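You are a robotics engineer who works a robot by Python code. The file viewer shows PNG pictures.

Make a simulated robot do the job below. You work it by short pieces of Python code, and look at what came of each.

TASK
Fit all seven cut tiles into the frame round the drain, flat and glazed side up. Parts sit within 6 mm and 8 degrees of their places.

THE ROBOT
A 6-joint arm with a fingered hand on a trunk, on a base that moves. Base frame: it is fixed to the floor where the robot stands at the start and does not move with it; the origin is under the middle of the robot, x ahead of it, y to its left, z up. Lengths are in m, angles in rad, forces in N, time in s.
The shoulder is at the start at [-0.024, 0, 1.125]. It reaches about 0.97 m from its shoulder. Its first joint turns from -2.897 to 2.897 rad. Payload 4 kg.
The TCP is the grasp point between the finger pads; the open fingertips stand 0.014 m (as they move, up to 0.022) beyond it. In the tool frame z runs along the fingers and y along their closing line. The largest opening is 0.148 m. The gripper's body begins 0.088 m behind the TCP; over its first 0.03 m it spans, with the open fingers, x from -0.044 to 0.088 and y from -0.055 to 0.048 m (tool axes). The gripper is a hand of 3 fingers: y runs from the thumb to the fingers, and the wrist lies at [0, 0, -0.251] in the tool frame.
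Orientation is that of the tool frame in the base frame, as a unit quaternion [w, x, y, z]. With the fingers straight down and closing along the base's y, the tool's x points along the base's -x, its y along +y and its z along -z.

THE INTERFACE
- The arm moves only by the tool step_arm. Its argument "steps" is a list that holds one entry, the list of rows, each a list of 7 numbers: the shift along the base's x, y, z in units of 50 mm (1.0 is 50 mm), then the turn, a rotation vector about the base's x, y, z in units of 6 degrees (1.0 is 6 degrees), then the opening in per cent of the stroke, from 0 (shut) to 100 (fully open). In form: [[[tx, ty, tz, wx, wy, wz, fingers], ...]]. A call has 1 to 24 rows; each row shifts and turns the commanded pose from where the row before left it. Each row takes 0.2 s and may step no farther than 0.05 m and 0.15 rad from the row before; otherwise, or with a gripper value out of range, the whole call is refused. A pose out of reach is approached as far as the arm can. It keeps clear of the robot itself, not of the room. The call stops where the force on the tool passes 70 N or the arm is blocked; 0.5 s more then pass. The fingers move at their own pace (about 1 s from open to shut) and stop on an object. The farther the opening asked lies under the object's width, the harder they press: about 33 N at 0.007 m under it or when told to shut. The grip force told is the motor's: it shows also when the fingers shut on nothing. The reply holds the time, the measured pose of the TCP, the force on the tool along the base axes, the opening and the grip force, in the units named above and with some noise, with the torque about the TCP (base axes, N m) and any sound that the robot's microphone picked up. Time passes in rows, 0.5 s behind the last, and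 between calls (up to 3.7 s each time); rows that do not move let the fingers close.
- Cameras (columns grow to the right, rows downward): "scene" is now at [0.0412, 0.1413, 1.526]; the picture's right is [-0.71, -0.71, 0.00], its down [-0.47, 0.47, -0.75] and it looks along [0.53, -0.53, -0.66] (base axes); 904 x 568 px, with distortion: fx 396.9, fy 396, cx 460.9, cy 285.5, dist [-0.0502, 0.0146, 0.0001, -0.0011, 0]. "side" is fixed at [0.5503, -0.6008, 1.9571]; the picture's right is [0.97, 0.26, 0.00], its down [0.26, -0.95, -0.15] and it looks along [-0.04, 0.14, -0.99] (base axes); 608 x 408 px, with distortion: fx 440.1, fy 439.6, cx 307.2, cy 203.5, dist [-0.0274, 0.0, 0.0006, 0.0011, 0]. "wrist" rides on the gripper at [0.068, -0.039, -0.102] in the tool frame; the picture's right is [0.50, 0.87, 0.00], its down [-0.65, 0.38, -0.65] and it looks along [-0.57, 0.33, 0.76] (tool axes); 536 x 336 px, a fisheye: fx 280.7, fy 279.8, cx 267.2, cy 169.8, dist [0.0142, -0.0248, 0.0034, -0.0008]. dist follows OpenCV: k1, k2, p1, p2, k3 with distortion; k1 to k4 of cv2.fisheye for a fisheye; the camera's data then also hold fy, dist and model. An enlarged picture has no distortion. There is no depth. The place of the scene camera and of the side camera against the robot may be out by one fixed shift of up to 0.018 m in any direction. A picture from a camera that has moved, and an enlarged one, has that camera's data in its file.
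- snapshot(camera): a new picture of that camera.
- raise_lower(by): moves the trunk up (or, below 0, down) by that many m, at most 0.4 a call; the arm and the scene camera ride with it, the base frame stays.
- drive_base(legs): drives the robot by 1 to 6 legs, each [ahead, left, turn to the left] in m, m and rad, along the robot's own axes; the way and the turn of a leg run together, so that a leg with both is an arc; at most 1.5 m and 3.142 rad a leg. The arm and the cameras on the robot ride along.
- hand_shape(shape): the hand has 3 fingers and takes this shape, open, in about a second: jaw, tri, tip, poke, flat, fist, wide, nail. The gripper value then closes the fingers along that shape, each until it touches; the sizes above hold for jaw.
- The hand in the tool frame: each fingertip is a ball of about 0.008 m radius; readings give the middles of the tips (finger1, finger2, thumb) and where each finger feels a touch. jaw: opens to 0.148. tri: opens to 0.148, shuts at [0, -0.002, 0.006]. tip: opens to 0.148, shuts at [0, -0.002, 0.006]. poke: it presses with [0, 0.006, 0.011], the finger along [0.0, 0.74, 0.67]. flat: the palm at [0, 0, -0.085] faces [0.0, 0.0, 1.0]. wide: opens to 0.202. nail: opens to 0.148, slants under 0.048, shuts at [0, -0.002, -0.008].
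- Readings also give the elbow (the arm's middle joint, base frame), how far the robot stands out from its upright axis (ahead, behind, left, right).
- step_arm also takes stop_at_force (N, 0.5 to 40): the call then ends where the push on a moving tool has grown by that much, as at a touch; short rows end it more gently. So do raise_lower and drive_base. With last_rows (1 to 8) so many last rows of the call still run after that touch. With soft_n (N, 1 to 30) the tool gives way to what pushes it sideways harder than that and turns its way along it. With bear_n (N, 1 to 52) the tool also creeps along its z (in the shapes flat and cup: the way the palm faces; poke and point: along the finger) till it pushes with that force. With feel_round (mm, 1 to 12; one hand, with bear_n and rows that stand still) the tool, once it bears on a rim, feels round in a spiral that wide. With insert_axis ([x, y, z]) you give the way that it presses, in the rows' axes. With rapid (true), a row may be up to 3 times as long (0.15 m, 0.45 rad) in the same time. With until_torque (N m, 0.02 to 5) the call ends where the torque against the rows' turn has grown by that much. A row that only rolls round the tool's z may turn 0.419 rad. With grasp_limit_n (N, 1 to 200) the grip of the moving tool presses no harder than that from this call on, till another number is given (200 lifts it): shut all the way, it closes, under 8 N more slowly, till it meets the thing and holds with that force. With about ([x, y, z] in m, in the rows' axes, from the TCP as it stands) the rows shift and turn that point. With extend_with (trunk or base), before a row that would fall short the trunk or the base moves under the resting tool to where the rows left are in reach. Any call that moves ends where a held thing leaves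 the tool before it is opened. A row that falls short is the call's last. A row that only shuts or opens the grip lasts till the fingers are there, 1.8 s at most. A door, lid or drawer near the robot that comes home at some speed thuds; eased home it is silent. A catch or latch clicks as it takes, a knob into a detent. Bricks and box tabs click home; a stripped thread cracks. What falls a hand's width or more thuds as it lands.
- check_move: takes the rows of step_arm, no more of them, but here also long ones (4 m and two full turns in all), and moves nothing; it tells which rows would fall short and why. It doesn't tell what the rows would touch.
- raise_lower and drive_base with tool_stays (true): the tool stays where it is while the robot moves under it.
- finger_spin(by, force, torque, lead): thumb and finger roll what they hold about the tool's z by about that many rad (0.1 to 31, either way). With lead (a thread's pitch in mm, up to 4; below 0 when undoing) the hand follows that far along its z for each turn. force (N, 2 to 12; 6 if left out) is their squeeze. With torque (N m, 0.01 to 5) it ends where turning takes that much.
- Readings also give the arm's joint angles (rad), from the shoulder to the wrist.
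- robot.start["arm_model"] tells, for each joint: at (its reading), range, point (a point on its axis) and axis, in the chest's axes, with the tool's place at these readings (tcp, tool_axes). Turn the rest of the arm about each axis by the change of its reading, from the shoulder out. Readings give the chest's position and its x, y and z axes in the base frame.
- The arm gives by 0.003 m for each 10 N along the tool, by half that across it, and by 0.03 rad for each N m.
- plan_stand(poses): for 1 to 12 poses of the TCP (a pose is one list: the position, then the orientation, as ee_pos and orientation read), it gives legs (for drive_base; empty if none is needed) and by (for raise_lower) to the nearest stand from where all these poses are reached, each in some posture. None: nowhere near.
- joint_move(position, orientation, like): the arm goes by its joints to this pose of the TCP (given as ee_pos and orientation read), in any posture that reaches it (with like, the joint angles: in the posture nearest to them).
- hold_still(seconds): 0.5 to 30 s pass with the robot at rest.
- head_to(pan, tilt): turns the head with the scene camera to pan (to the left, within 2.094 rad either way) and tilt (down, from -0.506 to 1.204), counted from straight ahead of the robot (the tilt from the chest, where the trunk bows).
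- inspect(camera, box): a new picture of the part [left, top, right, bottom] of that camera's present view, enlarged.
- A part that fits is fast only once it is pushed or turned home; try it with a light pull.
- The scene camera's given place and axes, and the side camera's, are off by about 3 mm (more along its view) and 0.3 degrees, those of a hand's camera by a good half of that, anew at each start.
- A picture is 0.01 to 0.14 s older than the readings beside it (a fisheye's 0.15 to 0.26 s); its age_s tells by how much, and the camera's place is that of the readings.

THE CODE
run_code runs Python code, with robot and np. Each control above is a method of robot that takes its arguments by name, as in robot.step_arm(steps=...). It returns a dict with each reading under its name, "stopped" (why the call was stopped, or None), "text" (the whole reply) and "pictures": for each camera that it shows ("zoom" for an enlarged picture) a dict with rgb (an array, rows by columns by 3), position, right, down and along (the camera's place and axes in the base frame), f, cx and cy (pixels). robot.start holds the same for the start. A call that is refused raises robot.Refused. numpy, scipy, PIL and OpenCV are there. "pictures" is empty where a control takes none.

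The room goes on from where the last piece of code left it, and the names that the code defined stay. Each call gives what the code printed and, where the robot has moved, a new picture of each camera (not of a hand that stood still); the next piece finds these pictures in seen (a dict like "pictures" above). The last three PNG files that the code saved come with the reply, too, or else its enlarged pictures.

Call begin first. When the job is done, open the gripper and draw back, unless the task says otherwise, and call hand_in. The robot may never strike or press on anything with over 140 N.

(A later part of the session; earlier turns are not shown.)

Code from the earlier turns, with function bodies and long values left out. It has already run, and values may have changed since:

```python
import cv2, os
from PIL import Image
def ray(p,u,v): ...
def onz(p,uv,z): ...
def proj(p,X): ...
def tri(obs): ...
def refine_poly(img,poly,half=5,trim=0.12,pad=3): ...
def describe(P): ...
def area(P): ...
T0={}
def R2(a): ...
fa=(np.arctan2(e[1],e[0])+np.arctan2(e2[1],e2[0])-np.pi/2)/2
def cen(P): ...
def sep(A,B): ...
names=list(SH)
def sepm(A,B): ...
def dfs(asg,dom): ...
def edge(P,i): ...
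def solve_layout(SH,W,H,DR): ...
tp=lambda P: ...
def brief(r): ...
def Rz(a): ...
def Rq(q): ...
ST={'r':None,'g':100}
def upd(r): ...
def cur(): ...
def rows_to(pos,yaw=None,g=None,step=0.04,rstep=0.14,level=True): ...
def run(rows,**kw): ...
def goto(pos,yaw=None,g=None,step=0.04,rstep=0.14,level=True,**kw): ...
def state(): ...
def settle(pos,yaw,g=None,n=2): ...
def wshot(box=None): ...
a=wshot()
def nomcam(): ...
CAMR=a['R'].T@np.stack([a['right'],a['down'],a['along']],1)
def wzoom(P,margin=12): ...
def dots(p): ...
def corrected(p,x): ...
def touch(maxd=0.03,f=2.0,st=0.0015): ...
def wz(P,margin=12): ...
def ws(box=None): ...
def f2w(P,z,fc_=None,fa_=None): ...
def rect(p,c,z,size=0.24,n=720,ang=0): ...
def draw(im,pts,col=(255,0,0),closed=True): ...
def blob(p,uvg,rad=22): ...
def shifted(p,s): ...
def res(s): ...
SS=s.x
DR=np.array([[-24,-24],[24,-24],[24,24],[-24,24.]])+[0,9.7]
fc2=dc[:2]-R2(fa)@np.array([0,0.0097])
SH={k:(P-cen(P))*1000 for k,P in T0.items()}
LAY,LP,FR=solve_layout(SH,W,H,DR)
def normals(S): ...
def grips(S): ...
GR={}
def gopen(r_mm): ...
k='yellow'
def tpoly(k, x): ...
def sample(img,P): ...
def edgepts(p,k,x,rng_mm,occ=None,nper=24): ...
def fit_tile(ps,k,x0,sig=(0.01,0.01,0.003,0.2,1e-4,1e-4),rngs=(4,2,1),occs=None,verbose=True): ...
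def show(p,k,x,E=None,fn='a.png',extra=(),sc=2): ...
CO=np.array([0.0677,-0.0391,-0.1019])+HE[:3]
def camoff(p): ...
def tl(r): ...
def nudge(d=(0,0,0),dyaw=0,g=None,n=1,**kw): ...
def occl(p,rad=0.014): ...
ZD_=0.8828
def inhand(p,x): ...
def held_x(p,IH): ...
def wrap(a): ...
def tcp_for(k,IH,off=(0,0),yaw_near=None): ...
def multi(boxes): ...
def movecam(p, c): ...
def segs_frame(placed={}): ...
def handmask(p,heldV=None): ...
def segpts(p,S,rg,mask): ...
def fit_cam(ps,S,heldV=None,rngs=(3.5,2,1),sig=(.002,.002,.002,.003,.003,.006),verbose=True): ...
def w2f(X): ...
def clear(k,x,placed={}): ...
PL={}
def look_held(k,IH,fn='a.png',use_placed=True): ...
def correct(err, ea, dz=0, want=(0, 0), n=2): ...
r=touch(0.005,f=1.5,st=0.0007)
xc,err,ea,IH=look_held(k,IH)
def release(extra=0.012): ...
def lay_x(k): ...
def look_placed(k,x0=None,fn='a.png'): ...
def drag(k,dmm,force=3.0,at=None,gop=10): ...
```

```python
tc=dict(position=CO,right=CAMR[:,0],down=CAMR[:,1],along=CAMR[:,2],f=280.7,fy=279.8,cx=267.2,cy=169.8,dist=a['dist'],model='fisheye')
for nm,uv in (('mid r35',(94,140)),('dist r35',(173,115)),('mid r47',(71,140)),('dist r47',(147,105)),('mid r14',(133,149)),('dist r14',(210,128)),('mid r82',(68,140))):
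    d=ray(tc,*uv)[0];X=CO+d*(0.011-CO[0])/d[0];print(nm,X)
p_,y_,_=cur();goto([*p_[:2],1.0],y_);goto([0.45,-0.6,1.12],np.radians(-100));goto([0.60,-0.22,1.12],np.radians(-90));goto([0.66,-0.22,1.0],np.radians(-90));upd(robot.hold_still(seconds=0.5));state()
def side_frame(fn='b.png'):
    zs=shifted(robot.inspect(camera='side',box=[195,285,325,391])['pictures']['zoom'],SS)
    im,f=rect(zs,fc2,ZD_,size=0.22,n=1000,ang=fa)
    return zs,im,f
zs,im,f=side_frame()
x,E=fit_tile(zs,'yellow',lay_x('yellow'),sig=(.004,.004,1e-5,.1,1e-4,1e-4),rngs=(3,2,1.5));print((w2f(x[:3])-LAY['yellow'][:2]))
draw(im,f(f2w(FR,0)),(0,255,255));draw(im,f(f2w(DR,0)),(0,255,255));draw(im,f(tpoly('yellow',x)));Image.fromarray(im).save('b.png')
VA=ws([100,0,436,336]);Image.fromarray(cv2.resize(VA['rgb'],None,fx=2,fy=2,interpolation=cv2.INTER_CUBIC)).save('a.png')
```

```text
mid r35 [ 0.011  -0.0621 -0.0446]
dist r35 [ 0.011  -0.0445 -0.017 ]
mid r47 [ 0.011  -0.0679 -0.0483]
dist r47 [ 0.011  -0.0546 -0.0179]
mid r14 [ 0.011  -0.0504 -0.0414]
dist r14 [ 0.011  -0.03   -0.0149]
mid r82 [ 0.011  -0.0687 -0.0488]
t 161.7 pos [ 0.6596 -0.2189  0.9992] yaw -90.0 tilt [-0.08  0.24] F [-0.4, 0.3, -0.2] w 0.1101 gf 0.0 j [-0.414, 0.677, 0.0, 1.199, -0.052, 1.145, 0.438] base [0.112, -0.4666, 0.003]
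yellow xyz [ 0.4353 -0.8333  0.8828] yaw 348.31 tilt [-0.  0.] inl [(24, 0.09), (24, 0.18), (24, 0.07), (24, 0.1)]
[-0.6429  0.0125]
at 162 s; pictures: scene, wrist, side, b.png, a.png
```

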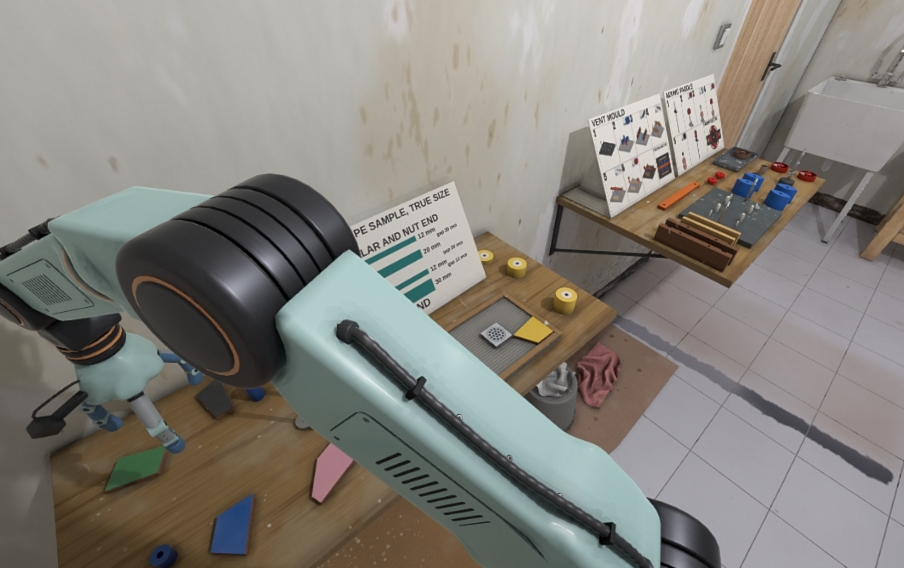

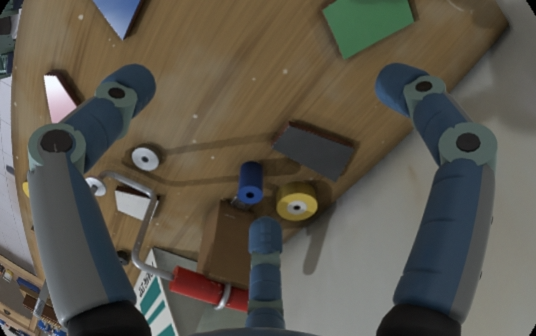

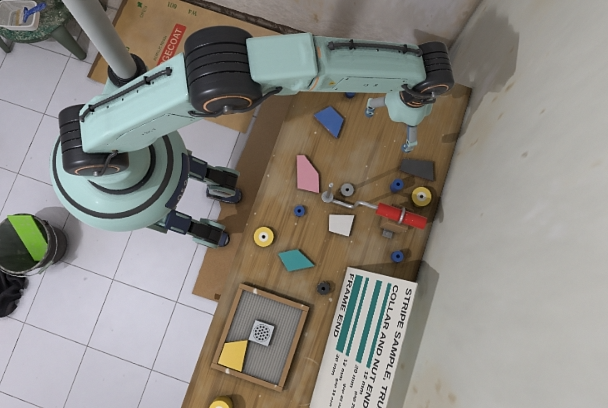

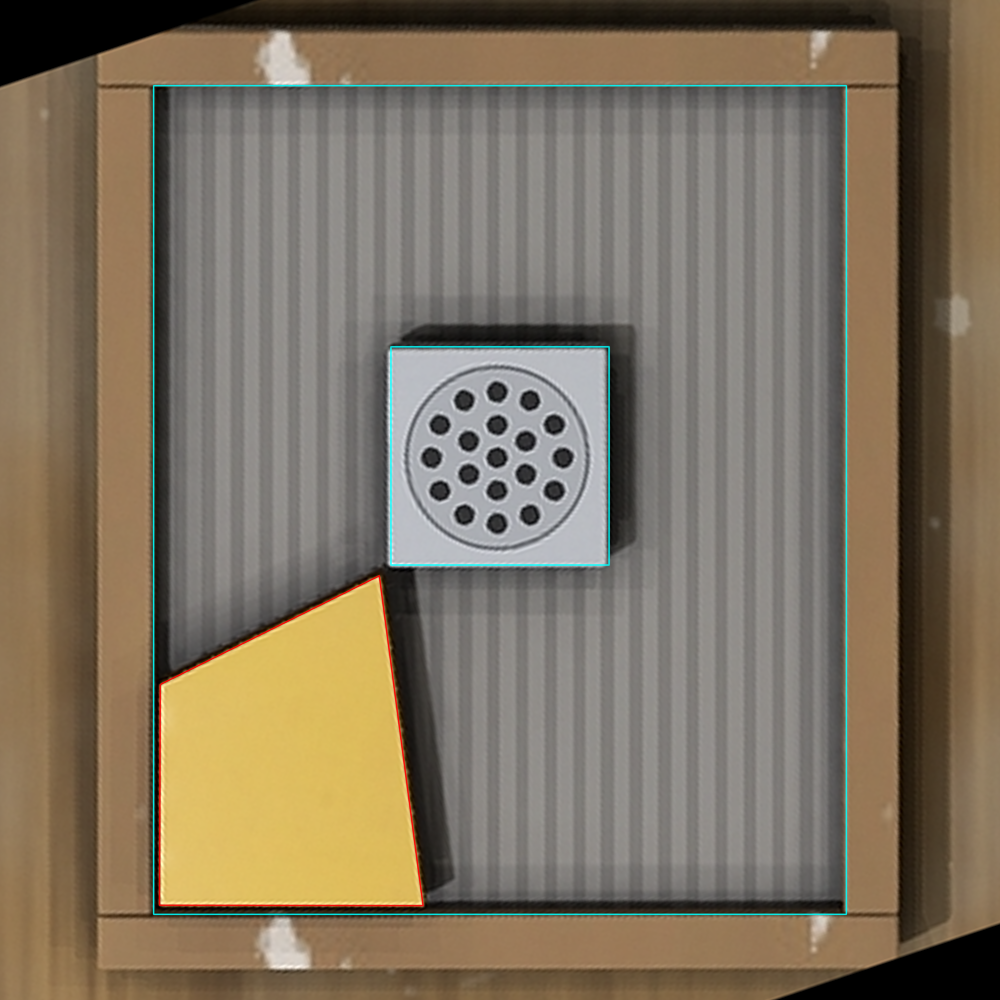

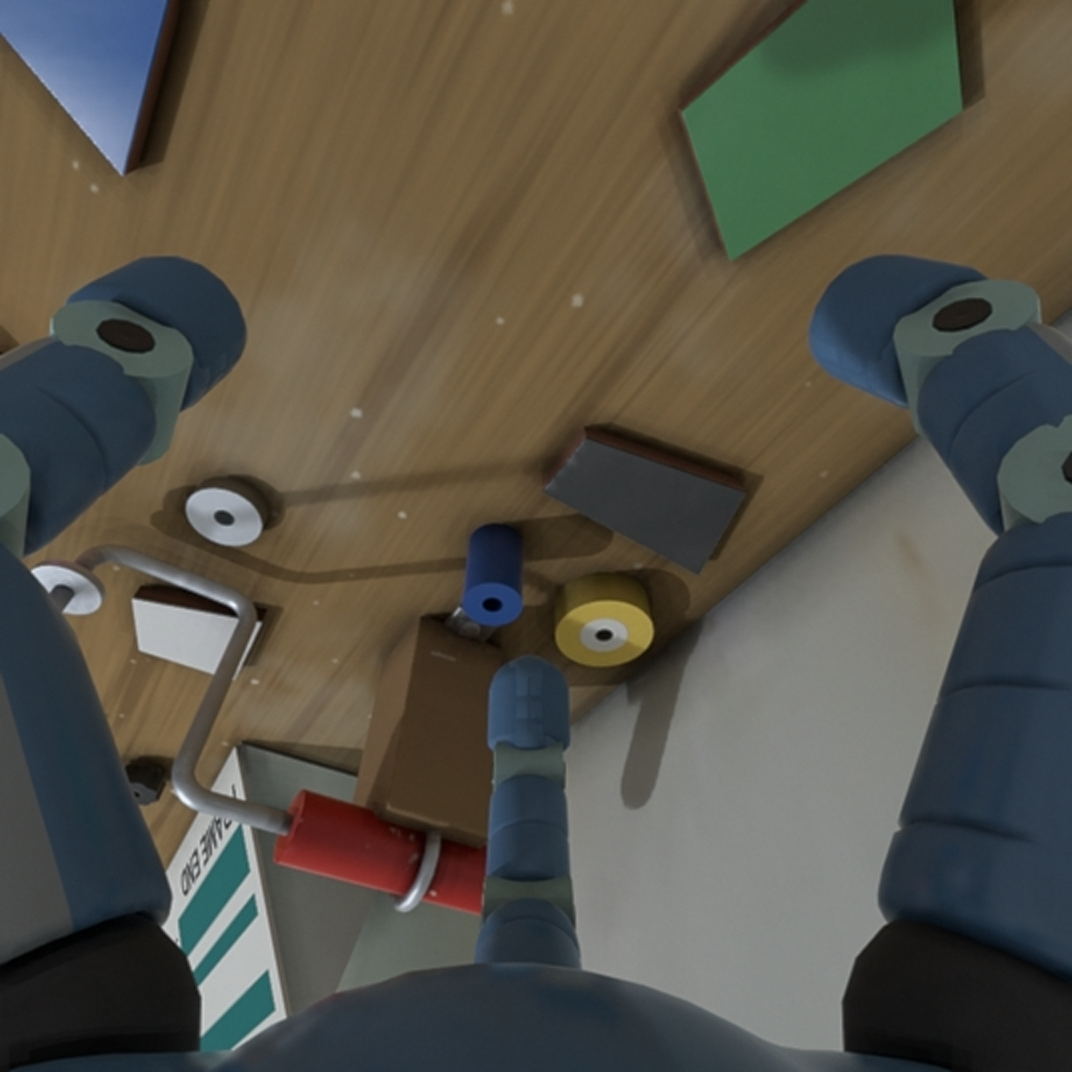

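```python
SH0={k_:v.copy() for k_,v in SH.items()}
SH={k_:v*1.012 for k_,v in SH0.items()}
PL['yellow']=lay_x('yellow');PL['yellow'][:2]+=R2(fa)@np.array([-0.35,0.15])/1000;PL['yellow'][3]+=np.radians(-0.23)
ZT=0.8715;RB=5.7
for k_ in names: GR[k_]=grips(SH[k_])
for k_ in names:
    print(k_)
    for g in GR[k_][:2]: print('   sc %.0f'%g[0],g[1],'th %.0f'%np.degrees(g[2]),g[3].round(1),'r %.1f margin %.1f'%(g[4],g[5]),g[6].round(0))
sd=shifted(robot.inspect(camera='side',box=[300,140,460,270])['pictures']['zoom'],SS)
Image.fromarray(cv2.resize(sd['rgb'],None,fx=2,fy=2,interpolation=cv2.INTER_CUBIC)).save('a.png')
print(onz(VA,np.array([(700,615),(900,445)])/2,0.8612))
```

```text
blue
   sc 30 (0, 1, 3) th 328 [ 6.  -1.3] r 34.3 margin 17.1 [27. 30. 30.]
   sc 31 (1, 2, 3) th 29 [-4.   4.8] r 34.4 margin 10.3 [29. 15. 31.]
green
   sc 28 (1, 2, 3) th 308 [2.6 6.4] r 35.6 margin 22.4 [27. 10. 28.]
   sc 33 (0, 1, 3) th 248 [-2.6 -7. ] r 36.6 margin 20.6 [12. 33. 32.]
pink
   sc 37 (0, 2, 4) th 295 [  6.2 -10.5] r 35.6 margin 5.3 [23.  3. 22.]
   sc 43 (1, 2, 4) th 334 [ 7.7 -2.6] r 38.5 margin 15.8 [43. 42. 17.]
yellow
   sc 35 (0, 1, 2) th 251 [-4.3 -4.1] r 36.6 margin 7.4 [27.  5.  6.]
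   sc 39 (0, 1, 3) th 294 [1.8 0.2] r 37.4 margin 9.7 [16. 38. 14.]
dark
   sc 24 (0, 1, 2) th 243 [13.5  1.5] r 30.4 margin 24.9 [24. 12. 24.]
   sc 36 (0, 2, 3) th 303 [-19.9  -0.3] r 30.0 margin 15.2 [36. 36.  6.]
white
   sc 23 (0, 1, 2) th 246 [ 0.4 -0.9] r 32.0 margin 11.9 [23.  7. 22.]
   sc 55 (0, 2, 3) th 301 [1.1 1.4] r 37.4 margin 5.7 [32. 43. 13.]
teal
   sc 51 (0, 1, 2) th 269 [-1.9  1.2] r 34.7 margin 4.1 [28. 33. 32.]
   sc 52 (0, 1, 3) th 320 [-4.2 -0.2] r 33.1 margin 0.9 [23. 18. 25.]
[[ 0.8296 -0.3342  0.8612]
 [ 0.8355 -0.2079  0.8612]]
at 162 s; pictures: a.png
```

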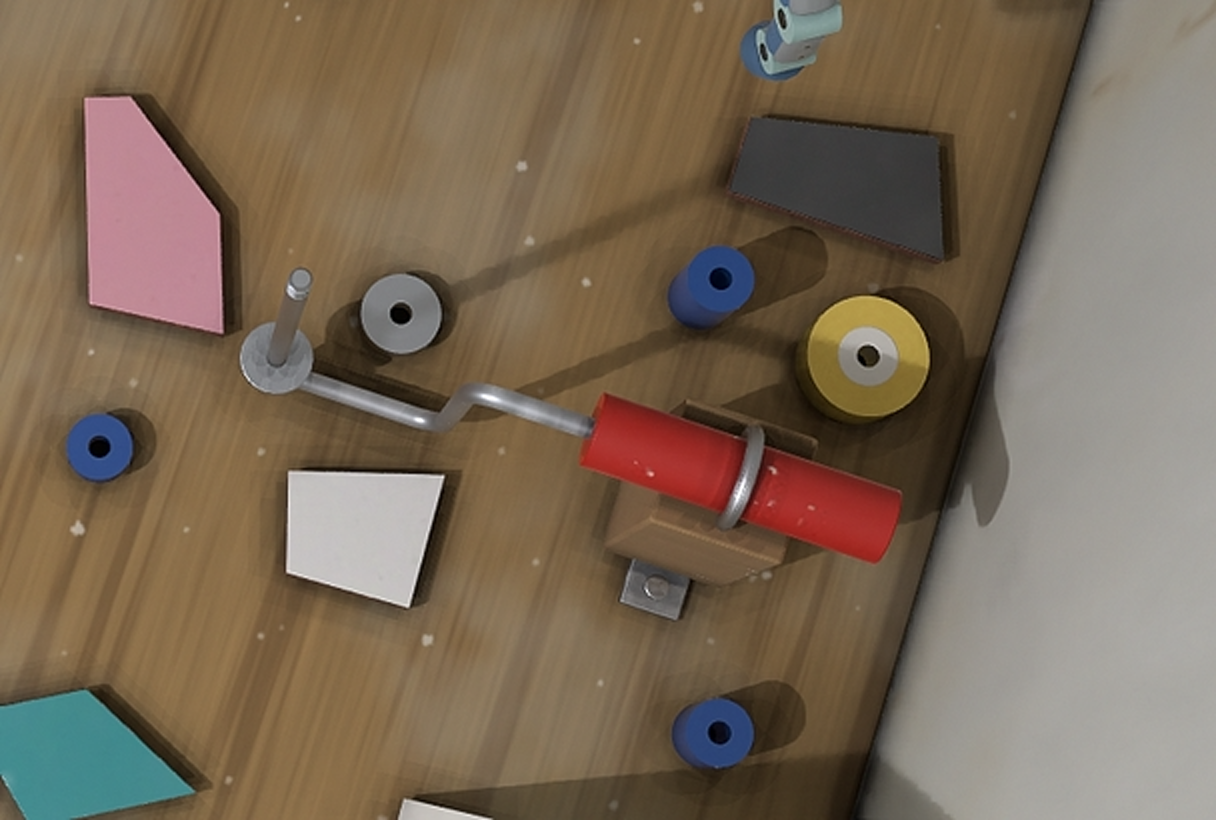

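```python
OB={}
for nm,u1,u2 in (('spacer',(720,279),(492,604)),('disc',(868,356),(604,634)),('washer',(401,313),(224,517)),('wire_lo',(433,423),(245,603)),('wire_hi',(478,392),(185,790)),('handle',(595,428),(288,823)),('collar',(276,358),(62,596))):
    X,rs=tri([(sd,np.array(u1)/2),(VA,np.array(u2)/2)]);OB[nm]=X;print(nm,X,np.round(rs[0]*1000,1))
OB['rodtop']=onz(sd,[(150,140)],1.064)[0];OB['hend']=onz(sd,[(444,263)],OB['handle'][2])[0];OB['sp2']=onz(sd,[(50,223)],0.876)[0];OB['sp3']=onz(sd,[(360,366)],0.885)[0]
print(OB['rodtop'],OB['hend'],OB['sp2'],OB['sp3'])
sdw=shifted(robot.inspect(camera='side',box=[220,80,460,320])['pictures']['zoom'],SS)
def foot(im,f,c,psi,r):
    def circ(c_,rr,col): draw(im,f(np.array(c_)[:2]+rr*np.stack([np.cos(np.linspace(0,6.283,40)),np.sin(np.linspace(0,6.283,40))],1)),col)
    circ(c,0.05,(255,255,0))
    for an in (-90,150,30):
        u=np.array([np.cos(psi+np.radians(an)),np.sin(psi+np.radians(an))]);v=np.array([-u[1],u[0]])
        draw(im,f(np.array([c+u*(r-.006)+v*.009,c+u*(r+.013)+v*.009,c+u*(r+.013)-v*.009,c+u*(r-.006)-v*.009])),(255,0,0))
        draw(im,f(np.array([c+u*.03+v*.012,c+u*.077+v*.012,c+u*.077-v*.012,c+u*.03-v*.012])),(255,255,0))
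    u=np.array([np.cos(psi+np.radians(210)),np.sin(psi+np.radians(210))]);circ(c+u*.082,.022,(0,255,0))
def obs(im,f):
    for nm,rr in (('spacer',.013),('disc',.024),('washer',.016),('rodtop',.004),('sp2',.013),('sp3',.013),('wire_hi',.004)):
        draw(im,f(OB[nm][:2]+rr*np.stack([np.cos(np.linspace(0,6.283,40)),np.sin(np.linspace(0,6.283,40))],1)),(0,255,255))
    draw(im,f(np.array([OB['collar'],OB['wire_lo'],OB['handle']])),(0,255,255),False)
    h=OB['handle'][:2];e_=OB['hend'][:2];draw(im,f(np.array([h+[0,.013],e_+[0,.013],e_-[0,.013],h-[0,.013]])),(0,255,255))
im,f=rect(sdw,(0.62,-0.40),ZT,size=0.5,n=1100);obs(im,f)
for k_,gi,ps_ in (('dark',1,-87),('white',0,-24),('pink',0,-95)):
    g=GR[k_][gi];foot(im,f,cen(T0[k_])+g[3]/1000,np.radians(ps_),g[4]/1000+0.006)
Image.fromarray(im).save('a.png')
```

```text
spacer [ 0.7099 -0.34    0.9051] 0.3
disc [ 0.7762 -0.35    0.8857] 0.1
washer [ 0.5955 -0.379   0.8742] 0.2
wire_lo [ 0.6178 -0.4197  0.8823] 0.6
wire_hi [ 0.625  -0.4197  0.9755] 0.3
handle [ 0.6668 -0.422   0.9776] 1.8
collar [ 0.5521 -0.416   0.9124] 0.2
[ 0.553  -0.4147  1.064 ] [ 0.7775 -0.4287  0.9776] [ 0.4944 -0.4619  0.876 ] [ 0.7544 -0.5076  0.885 ]
at 162 s; pictures: a.png
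```

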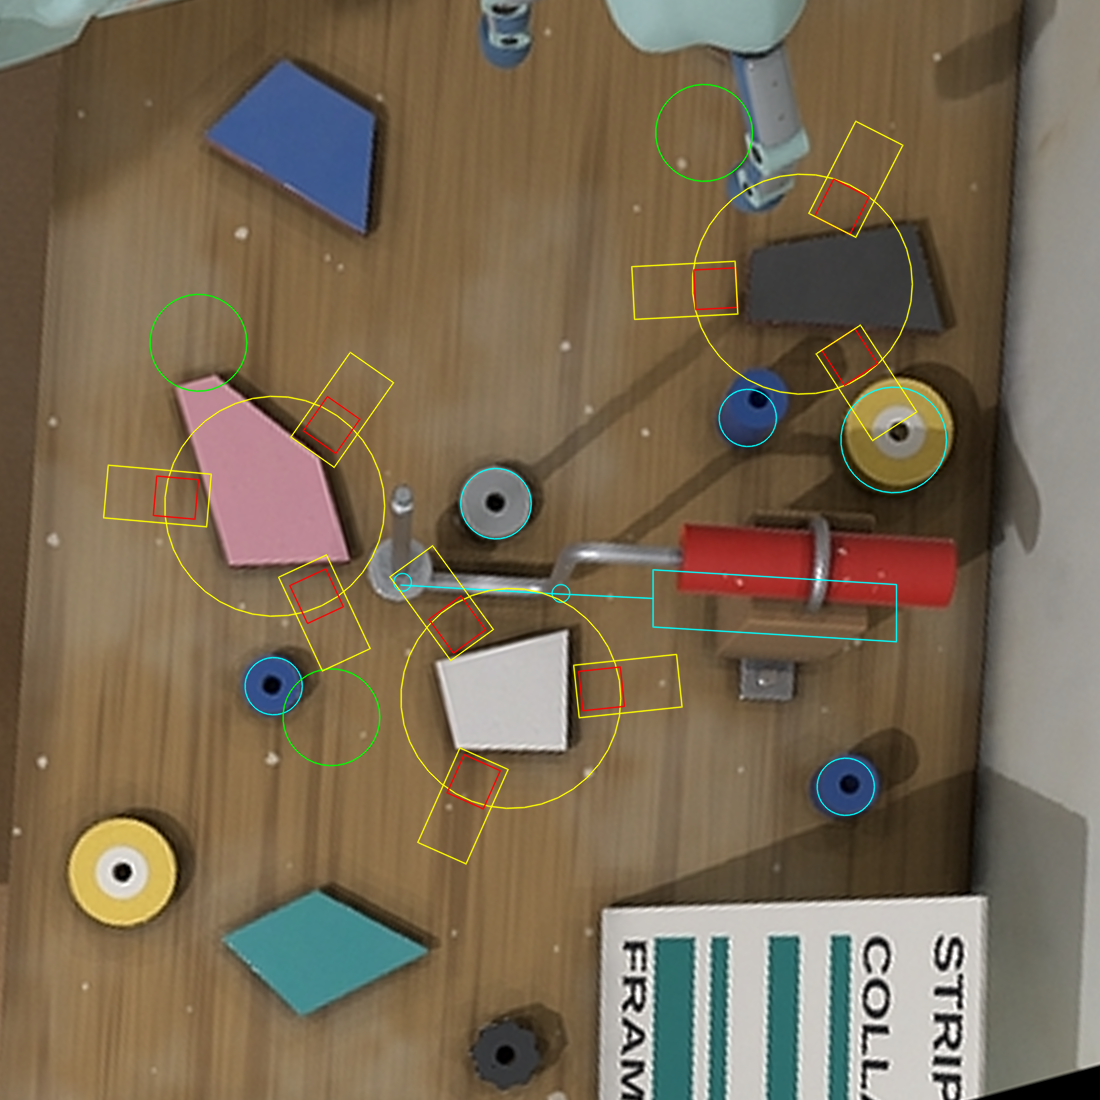

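```python
k='dark';psi=np.radians(-87)
c=cen(T0[k])+[-0.006,0]
print(robot.check_move(steps=[[rows_to([*c,0.886],psi,10,step=1,rstep=1)[0]]])['text'])
goto([0.70,-0.26,0.97],psi,g=60);goto([0.73,-0.275,0.945],psi);nudge(n=2)
X0=np.array([*cen(T0[k]),ZT,0,0,0])
p=wz(tpoly(k,X0),20);XT,E=fit_tile(p,k,X0,occs=occl(p));show(p,k,XT,E,'b.png',sc=1);print(camoff(p))
goto([*c,0.92],psi,g=9);nudge(n=2);goto([*c,0.894],psi)
r=touch(0.012,f=1.5,st=0.001);print('touch z',r['ee_pos'],tl(r))
r=nudge(n=3,bear_n=4);print(r['ee_pos'],tl(r))
r=nudge((-0.03,0.008,0),n=8,bear_n=4);print(r['ee_pos'],r['ft_force'],tl(r))
```

```text
every row is in reach
fingertips at the last pose, as now bent (base frame): [[0.778, -0.223, 0.881], [0.783, -0.333, 0.881], [0.686, -0.283, 0.881]]
dark xyz [ 0.7542 -0.2793  0.8716] yaw -0.05 tilt [ 0. -0.] inl [(17, -0.19), (19, 0.05), (22, -0.07), (20, 0.07)]
[-0.0005 -0.0012 -0.0004]
touch z [0.7486, -0.278, 0.885] []
[0.7485, -0.2781, 0.8847] ['mean force: [-0.36, 0.1, 3.41]', 'touch: [-, [-0.0127, 0.0062, 0.0152], [-0.0007, -0.0159, 0.0148]]']
[0.7197, -0.2708, 0.8853] [0.6, -0.6, 3.1] ['touch: [-, [-0.0118, 0.0064, 0.0152], -]']
at 172 s; pictures: scene, wrist, side, b.png
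```

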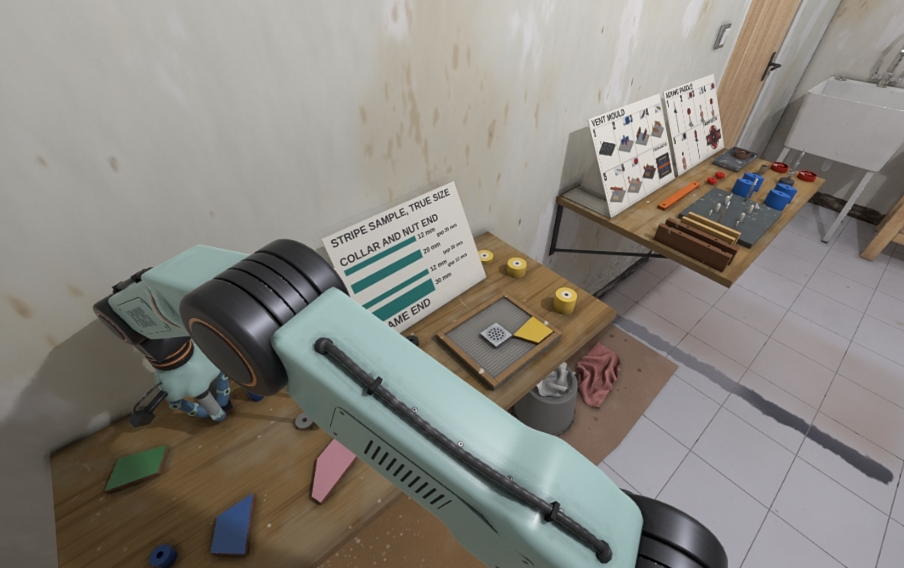

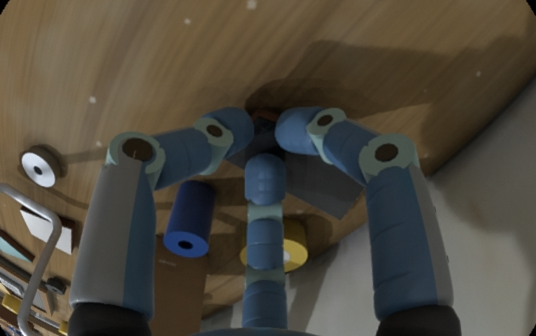

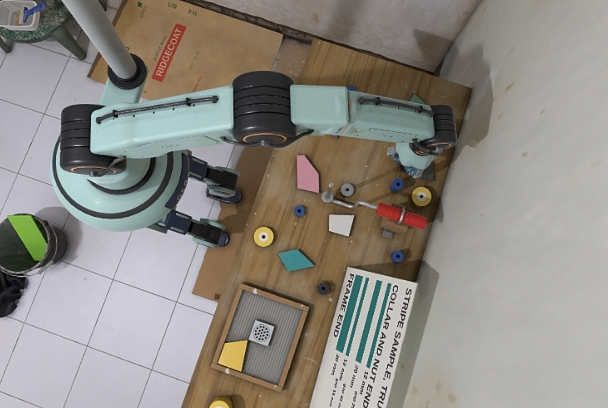

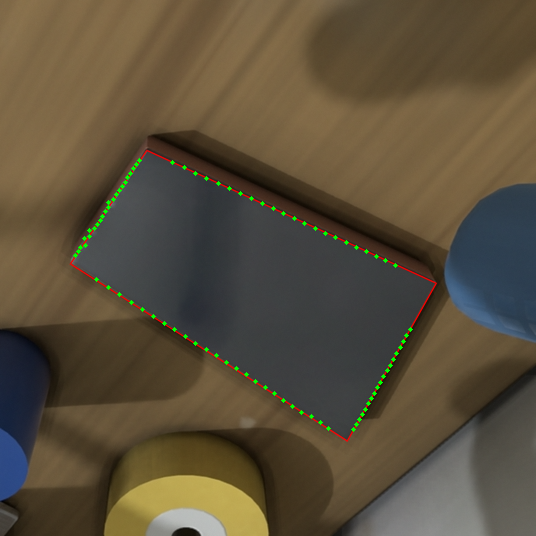

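```python
ZTOP=0.8712
def cam_tcp(p): return p['position']-p['R']@CO
def rel(d,dyaw=0,g=None,step=0.02,**kw):
    n=int(max(1,np.ceil(np.linalg.norm(d)/step),np.ceil(abs(dyaw)/0.14)));return nudge(d,dyaw,g,n,**kw)
def approach(k,gr,psi,X0,clear_mm=7,zh=0.905,off=(0,0)):
    # hover over the tile, look, and line up; gr=(sc,edges,th,centre,r)
    gc=X0[:2]+R2(X0[3])@gr[3]/1000
    goto([*gc,0.94],psi,g=gopen(gr[4]+clear_mm+2));goto([*gc,zh],psi);nudge(n=2)
    p=wz(tpoly(k,X0),20);XT,E=fit_tile(p,k,X0,sig=(0.01,0.01,0.002,0.2,1e-4,1e-4),occs=occl(p,0.012))
    gc=XT[:2]+R2(XT[3])@gr[3]/1000+np.array(off);d=gc-cam_tcp(p)[:2]
    want=gr[2]+XT[3]+np.pi/2;dy=(want-p['yaw']+np.pi/3)%(2*np.pi/3)-np.pi/3
    print('line up',(d*1000).round(1),np.degrees(dy).round(1),'camoff',camoff(p))
    rel((*d,0),dy);rel((0,0,0.884-zh));state()
    return XT
def grab(k,XT,lim=7,lift=0.008,down=0.012):
    r=touch(down,f=1.8,st=0.001);print('touch',r['stopped'] is not None,r['ee_pos'],r['ft_force'],tl(r))
    if r['ee_pos'][2]>0.8785: print('too high');return None
    r=nudge(g=0,grasp_limit_n=lim);r=nudge(n=2);state();print(r['fingertips'],tl(r));zt=r['ee_pos'][2]
    p=wz(tpoly(k,XT),25);X1=XT.copy();X1[:2]+=0;X1[2]=cam_tcp(p)[2]-(zt-ZTOP)
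    x,E=fit_tile(p,k,X1,sig=(0.01,0.01,0.002,0.2,.02,.02),occs=occl(p,0.012));i1=show(p,k,x,E,None,sc=1)
    IH=inhand(p,x);print('in hand',IH[0],'expected z %.4f'%(zt-ZTOP))
    if lift:
        r=nudge((0,0,lift),n=4);r=nudge(n=2);state();print(r['fingertips'],tl(r))
        p=wz(tpoly(k,held_x(ws(),IH)),25);x,E=fit_tile(p,k,held_x(p,IH),sig=(0.004,0.004,0.002,0.1,.05,.05),rngs=(3,1.5,1),occs=occl(p,0.012))
        IH=inhand(p,x);print('in hand',IH[0]);i1=np.hstack([i1,show(p,k,x,E,None,sc=1)])
    Image.fromarray(i1).save('a.png');return IH
nudge((0,0,0.005),n=2);nudge((0,0,0.035),n=2)
XT=approach(k,GR[k][1],psi,XT,clear_mm=4,off=(-0.001,0.001))
p=wz(tpoly(k,XT),45);show(p,k,XT,None,'b.png',sc=2);
```

```text
dark xyz [ 0.7534 -0.2794  0.8734] yaw -0.10 tilt [ 0. -0.] inl [(24, 0.0), (22, 0.01), (7, 0.05), (14, 0.0)]
line up [-1.   3.4] 0.1 camoff [ 0.0003 -0.0023  0.0002]
t 177.1 pos [ 0.7333 -0.2755  0.884 ] yaw -87.2 tilt [-0.08  0.08] F [-0.6, -0.8, 1.0] w 0.0562 gf 0.0 j [-0.284, 0.972, 0.0, 0.956, -0.042, 1.087, 0.258] base [0.112, -0.4666, 0.003]
at 177 s; pictures: scene, wrist, side, b.png
```

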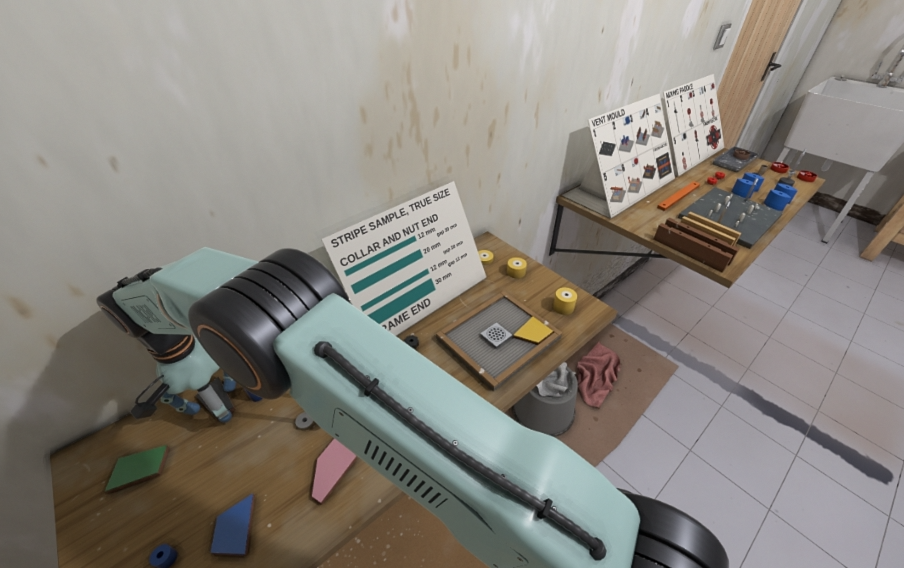

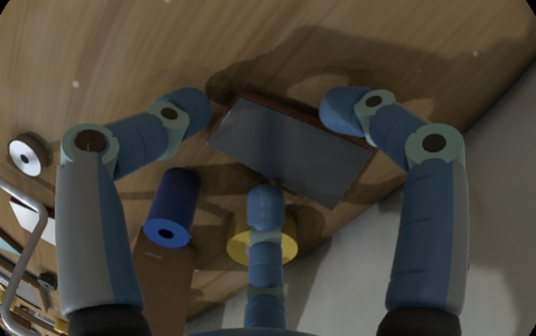

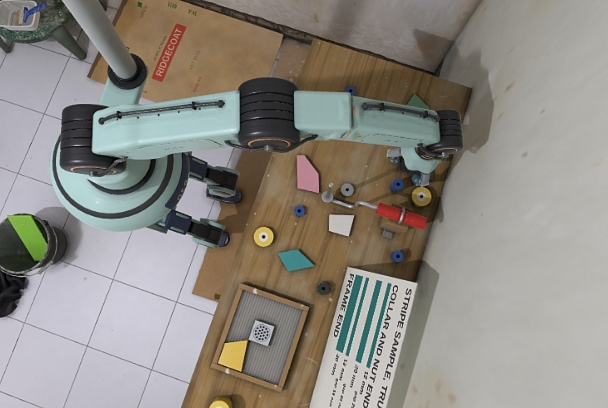

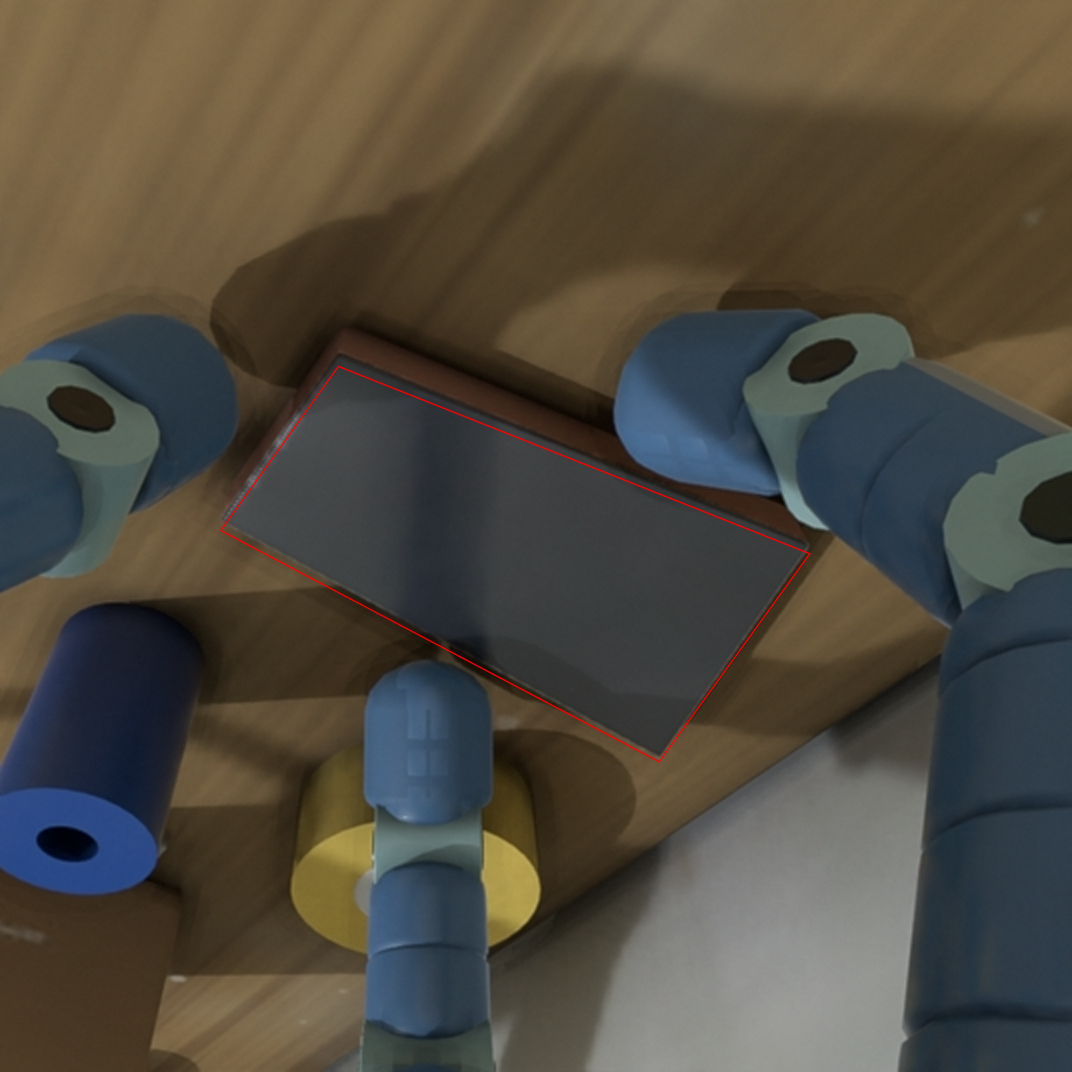

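```python
IH=grab(k,XT,lim=6,lift=0.003)
```

```text
touch True [0.7321, -0.2749, 0.8758] [0.5, -0.1, 0.1] ['touch: [-, [-0.029, 0.0176, 0.0118], -]']
t 181.7 pos [ 0.7321 -0.2748  0.8756] yaw -87.2 tilt [0. 0.] F [0.2, -0.4, -0.3] w 0.0435 gf 6.6 j [-0.284, 0.984, 0.0, 0.958, -0.042, 1.073, 0.258] base [0.112, -0.4666, 0.003]
[[0.0258, 0.0154, 0.0056], [-0.0264, 0.0153, 0.0055], [-0.0001, -0.0281, 0.006]] ['mean force: [0.21, 0.29, -0.22]', 'touch: [[0.0208, 0.0146, 0.0046], [-0.0215, 0.0157, 0.0069], [-0.001, -0.0222, 0.005]]']
dark xyz [ 0.7544 -0.2771  0.8712] yaw -0.44 tilt [ 0.2 -0.7] inl [(16, -0.04), (24, 0.02), (9, -0.02), (4, 0.02)]
in hand [-0.0005  0.0222  0.0031] expected z 0.0044
t 183.4 pos [ 0.7323 -0.2757  0.879 ] yaw -87.2 tilt [0. 0.] F [0.4, 0.6, -0.6] w 0.0435 gf 5.7 j [-0.284, 0.979, 0.0, 0.958, -0.042, 1.079, 0.258] base [0.112, -0.4666, 0.003]
[[0.0252, 0.0145, 0.0056], [-0.0264, 0.0153, 0.0055], [0.0002, -0.0271, 0.0053]] ['mean force: [-0.19, -0.09, -0.64]', 'touch: [[0.0202, 0.0153, 0.0049], [-0.0201, 0.0152, 0.0053], [-0.0008, -0.0215, 0.0054]]']
dark xyz [ 0.754  -0.2768  0.876 ] yaw -0.39 tilt [ 0.5 -0.1] inl [(16, 0.0), (24, -0.0), (8, 0.0), (2, -0.0)]
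in hand [-0.0005  0.0221  0.0032]
at 183 s; pictures: scene, wrist, side, a.png
```

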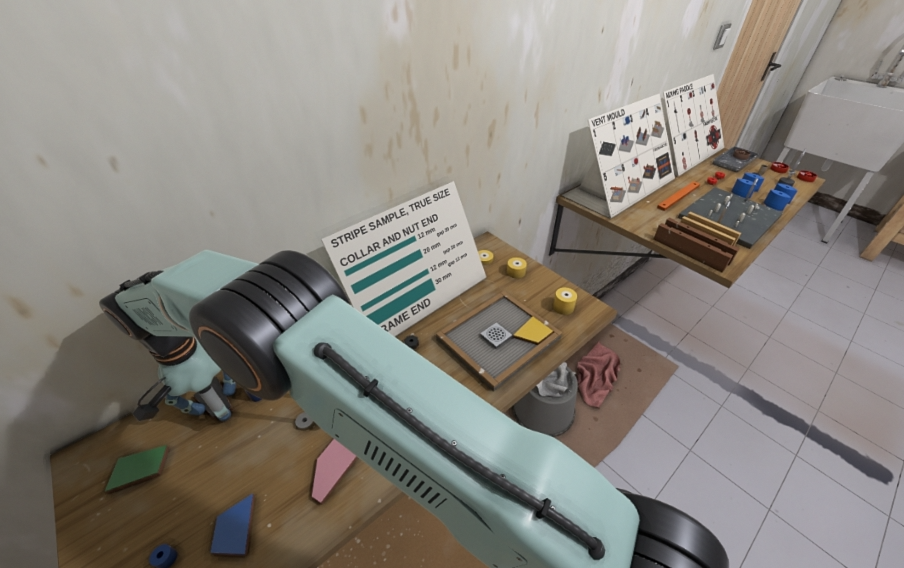

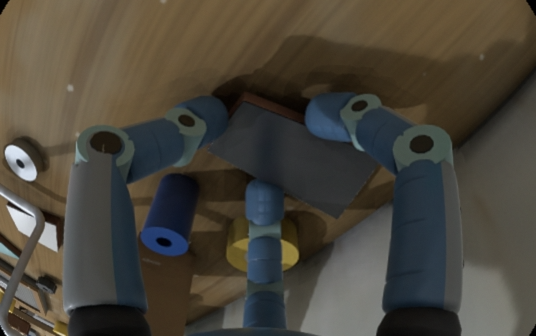

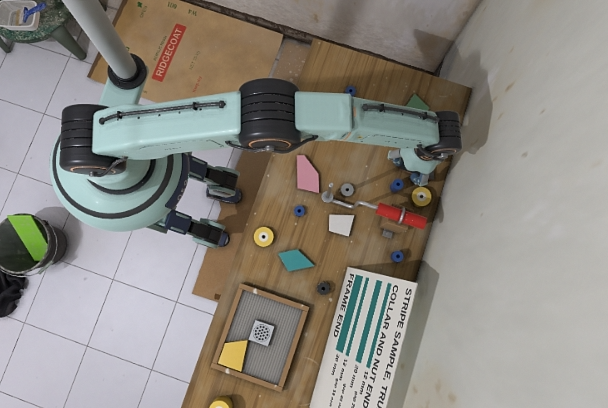

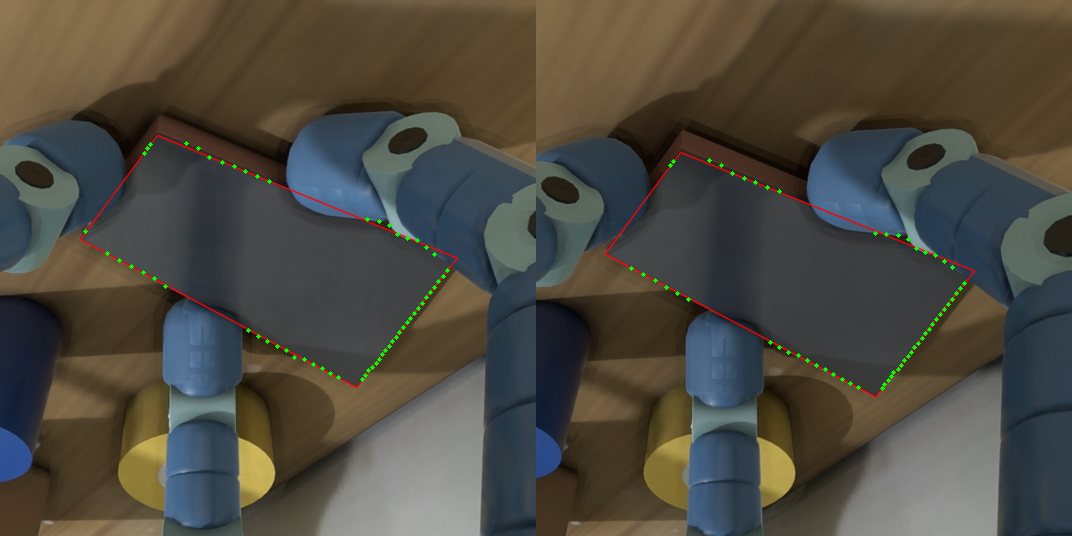

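```python
rel((-0.012,0.028,0.002),step=0.008)
rel((-0.11,0.0,0),step=0.012)
r=touch(0.010,f=1.5,st=0.001);print(r['ee_pos'],tl(r))
X0=held_x(ws(),IH);X0[2]=ZTOP;X0[4:]=0
release();rel((0,0,0.05),g=50)
psi=np.radians(-147)
XT=approach(k,GR[k][0],psi,X0,clear_mm=6)
IH=grab(k,XT,lim=7)
```

```text
[0.6094, -0.2471, 0.875] ['touch: [[0.0199, 0.0163, 0.0045], [-0.0209, 0.0162, 0.0059], [-0.0008, -0.0215, 0.0052]]']
['mean force: [-0.26, 0.17, 0.71]', 'touch: [[0.0324, 0.014, 0.0142], -, -]']
0.0535 [-0.2, -0.4, 0.8] ['mean force: [0.19, 0.0, 0.19]', 'touch: [[0.0319, 0.0141, 0.0152], -, -]']
dark xyz [ 0.6324 -0.2492  0.8711] yaw -0.10 tilt [0. 0.] inl [(14, -0.03), (16, 0.01), (12, -0.07), (20, 0.01)]
line up [0.6 2.3] -0.3 camoff [-0.0002 -0.0013 -0.0001]
t 196.5 pos [ 0.6456 -0.2462  0.8842] yaw -147.4 tilt [0.12 0.39] F [-0.1, 0.3, -0.1] w 0.0585 gf 0.0 j [-0.37, 0.766, 0.0, 1.393, -0.054, 0.857, 1.407] base [0.112, -0.4666, 0.003]
touch True [0.6461, -0.2469, 0.8749] [-0.3, 0.0, 0.9] []
t 201.1 pos [ 0.6461 -0.247   0.8748] yaw -147.4 tilt [0.12 0.39] F [-0.3, -0.7, 0.6] w 0.0434 gf 7.3 j [-0.37, 0.778, 0.0, 1.395, -0.056, 0.841, 1.407] base [0.112, -0.4666, 0.003]
[[0.0258, 0.0146, 0.0061], [-0.0279, 0.016, 0.0057], [-0.0009, -0.0281, 0.0056]] ['mean force: [0.22, -0.05, 0.4]', 'touch: [[0.0195, 0.0141, 0.0061], [-0.0239, 0.0118, 0.0067], [-0.0017, -0.0233, 0.0067]]']
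dark xyz [ 0.6331 -0.2513  0.8725] yaw -0.88 tilt [0.6 0.6] inl [(16, -0.04), (11, 0.0), (6, -0.03), (24, 0.02)]
in hand [-0.0128 -0.0047  0.0038] expected z 0.0036
t 202.7 pos [ 0.6447 -0.2469  0.8831] yaw -147.4 tilt [0.12 0.39] F [0.4, -0.7, -0.2] w 0.0434 gf 6.9 j [-0.372, 0.764, 0.0, 1.396, -0.054, 0.852, 1.407] base [0.112, -0.4666, 0.003]
[[0.0258, 0.0146, 0.0061], [-0.0279, 0.016, 0.0057], [-0.0009, -0.0281, 0.0056]] ['mean force: [0.23, 0.3, -0.73]', 'touch: [[0.0202, 0.0137, 0.0058], [-0.0242, 0.0124, 0.0056], [-0.0013, -0.0231, 0.0066]]']
dark xyz [ 0.633  -0.2496  0.8792] yaw -0.96 tilt [0.8 0.3] inl [(17, -0.01), (11, 0.0), (7, -0.01), (24, -0.0)]
in hand [-0.0126 -0.0047  0.004 ]
at 203 s; pictures: scene, wrist, side, a.png
```

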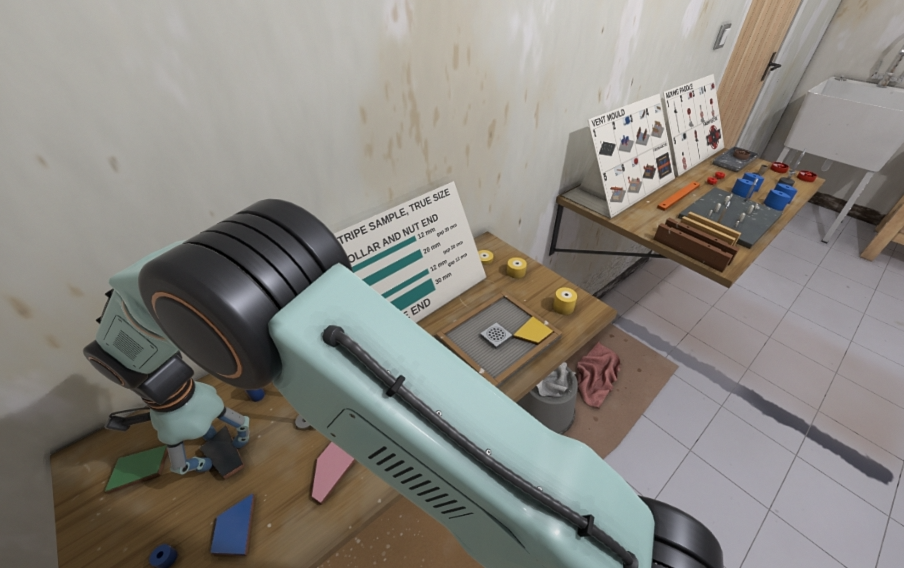

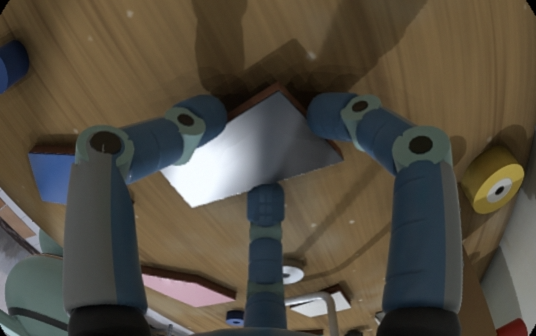

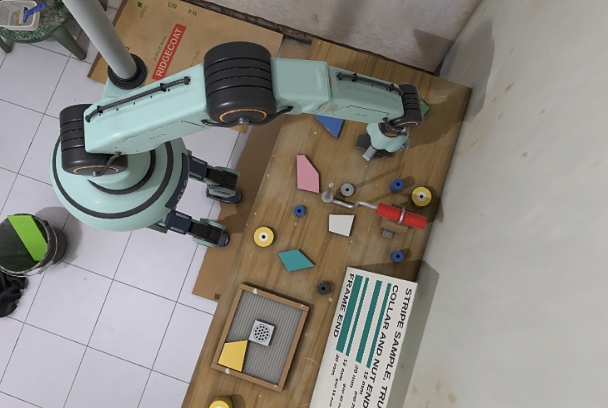

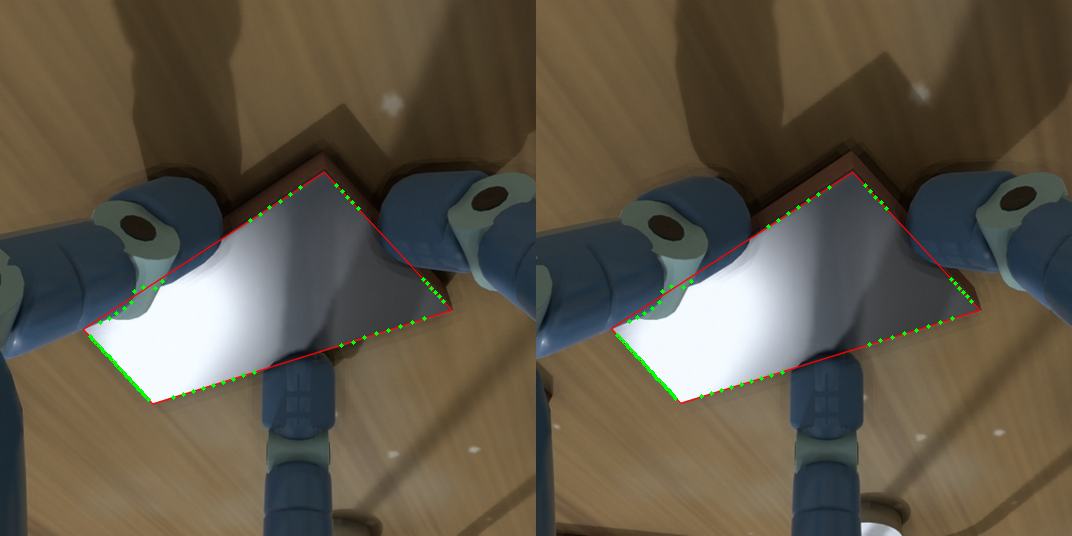

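```python
def carry(k,IH,via=(0.46,-0.6),zc=1.11,yaw_near=None):
    xy,yw=tcp_for(k,IH,yaw_near=yaw_near);print('to',xy,np.degrees(yw))
    p0,y0,_=cur()
    goto([*p0[:2],0.93],step=0.015)
    if not ST['bad']: goto([*p0[:2],zc],step=0.03)
    if not ST['bad']: goto([*via,zc],yw,step=0.03)
    if not ST['bad']: goto([*xy,min(zc,1.0)],yw,step=0.03)
    if not ST['bad']: goto([*xy,0.908],yw,step=0.02)
    r=nudge(n=2);state();print(r['fingertips'],tl(r))
carry(k,IH)
xc,err,ea,IH=look_held(k,IH)
r=correct(err,ea,0.8955-xc[2],want=(0.3,-0.3),n=4);state();print(tl(r))
xc,err,ea,IH=look_held(k,IH)
```

```text
to [ 0.5339 -0.8127] -56.67354585820374
t 213.1 pos [ 0.5357 -0.8128  0.9063] yaw -56.5 tilt [-0.01 -0.26] F [0.0, -0.4, -0.9] w 0.0447 gf 7.5 j [0.667, 0.668, 0.0, 1.553, 0.108, 0.813, -1.319] base [0.112, -0.4666, 0.003]
[[0.0255, 0.0153, 0.0058], [-0.0284, 0.0159, 0.0054], [0.0001, -0.0291, 0.0067]] ['mean force: [0.2, -0.45, -0.57]', 'touch: [[0.0205, 0.0127, 0.006], [-0.0236, 0.0112, 0.0051], [-0.0014, -0.0231, 0.0054]]']
dark xyz [ 0.5376 -0.8276  0.9025] yaw 89.00 tilt [-0.5 -1.3] inl [(16, 0.02), (10, -0.25), (6, 0.02), (24, -0.0)]
cam corr [ 0.9  0.1  2.   1.5 -1.   1.9] drain0:23/0.09 drain1:34/0.21 drain2:21/0.39 drain3:9/0.37 in0:30/-0.50 in1:12/0.19 in2:26/-0.14 out0:31/-0.23 out1:13/-0.23 out2:30/-0.34 yellow0:20/0.04 yellow1:32/-0.08 yellow2:5/-0.10
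tile top z 0.9045 err mm [ 1.95 -1.14] deg -0.62 tilt [-0.4 -1.3] {'R': -0.6, 'B': 0.3, 'drain': 4.6}
t 214.5 pos [ 0.5338 -0.8103  0.8968] yaw -55.9 tilt [-0.01 -0.26] F [-0.8, -1.4, -0.7] w 0.0447 gf 6.9 j [0.665, 0.682, 0.0, 1.562, 0.112, 0.792, -1.33] base [0.112, -0.4666, 0.003]
['mean force: [-0.31, -0.62, -1.01]', 'touch: [[0.0204, 0.0131, 0.0056], [-0.0244, 0.0107, 0.0047], [-0.0013, -0.0228, 0.0066]]']
dark xyz [ 0.5363 -0.8246  0.8945] yaw 89.69 tilt [ 0.2 -1.6] inl [(15, 0.01), (9, -0.05), (3, -0.08), (24, -0.0)]
cam corr [ 1.  -1.4  0.1  1.  -1.   0.5] drain0:24/0.06 drain1:34/0.34 drain2:16/0.52 drain3:10/0.25 in0:28/-0.46 in1:10/0.19 in2:27/-0.17 out0:29/-0.28 out1:13/-0.18 out2:30/-0.31 yellow0:20/0.09 yellow1:32/-0.07 yellow2:5/-0.07
tile top z 0.8947 err mm [0.53 0.07] deg -0.02 tilt [ 0.2 -1.7] {'R': 1.3, 'B': 1.7, 'drain': 2.9}
at 215 s; pictures: scene, wrist, side, a.png
```

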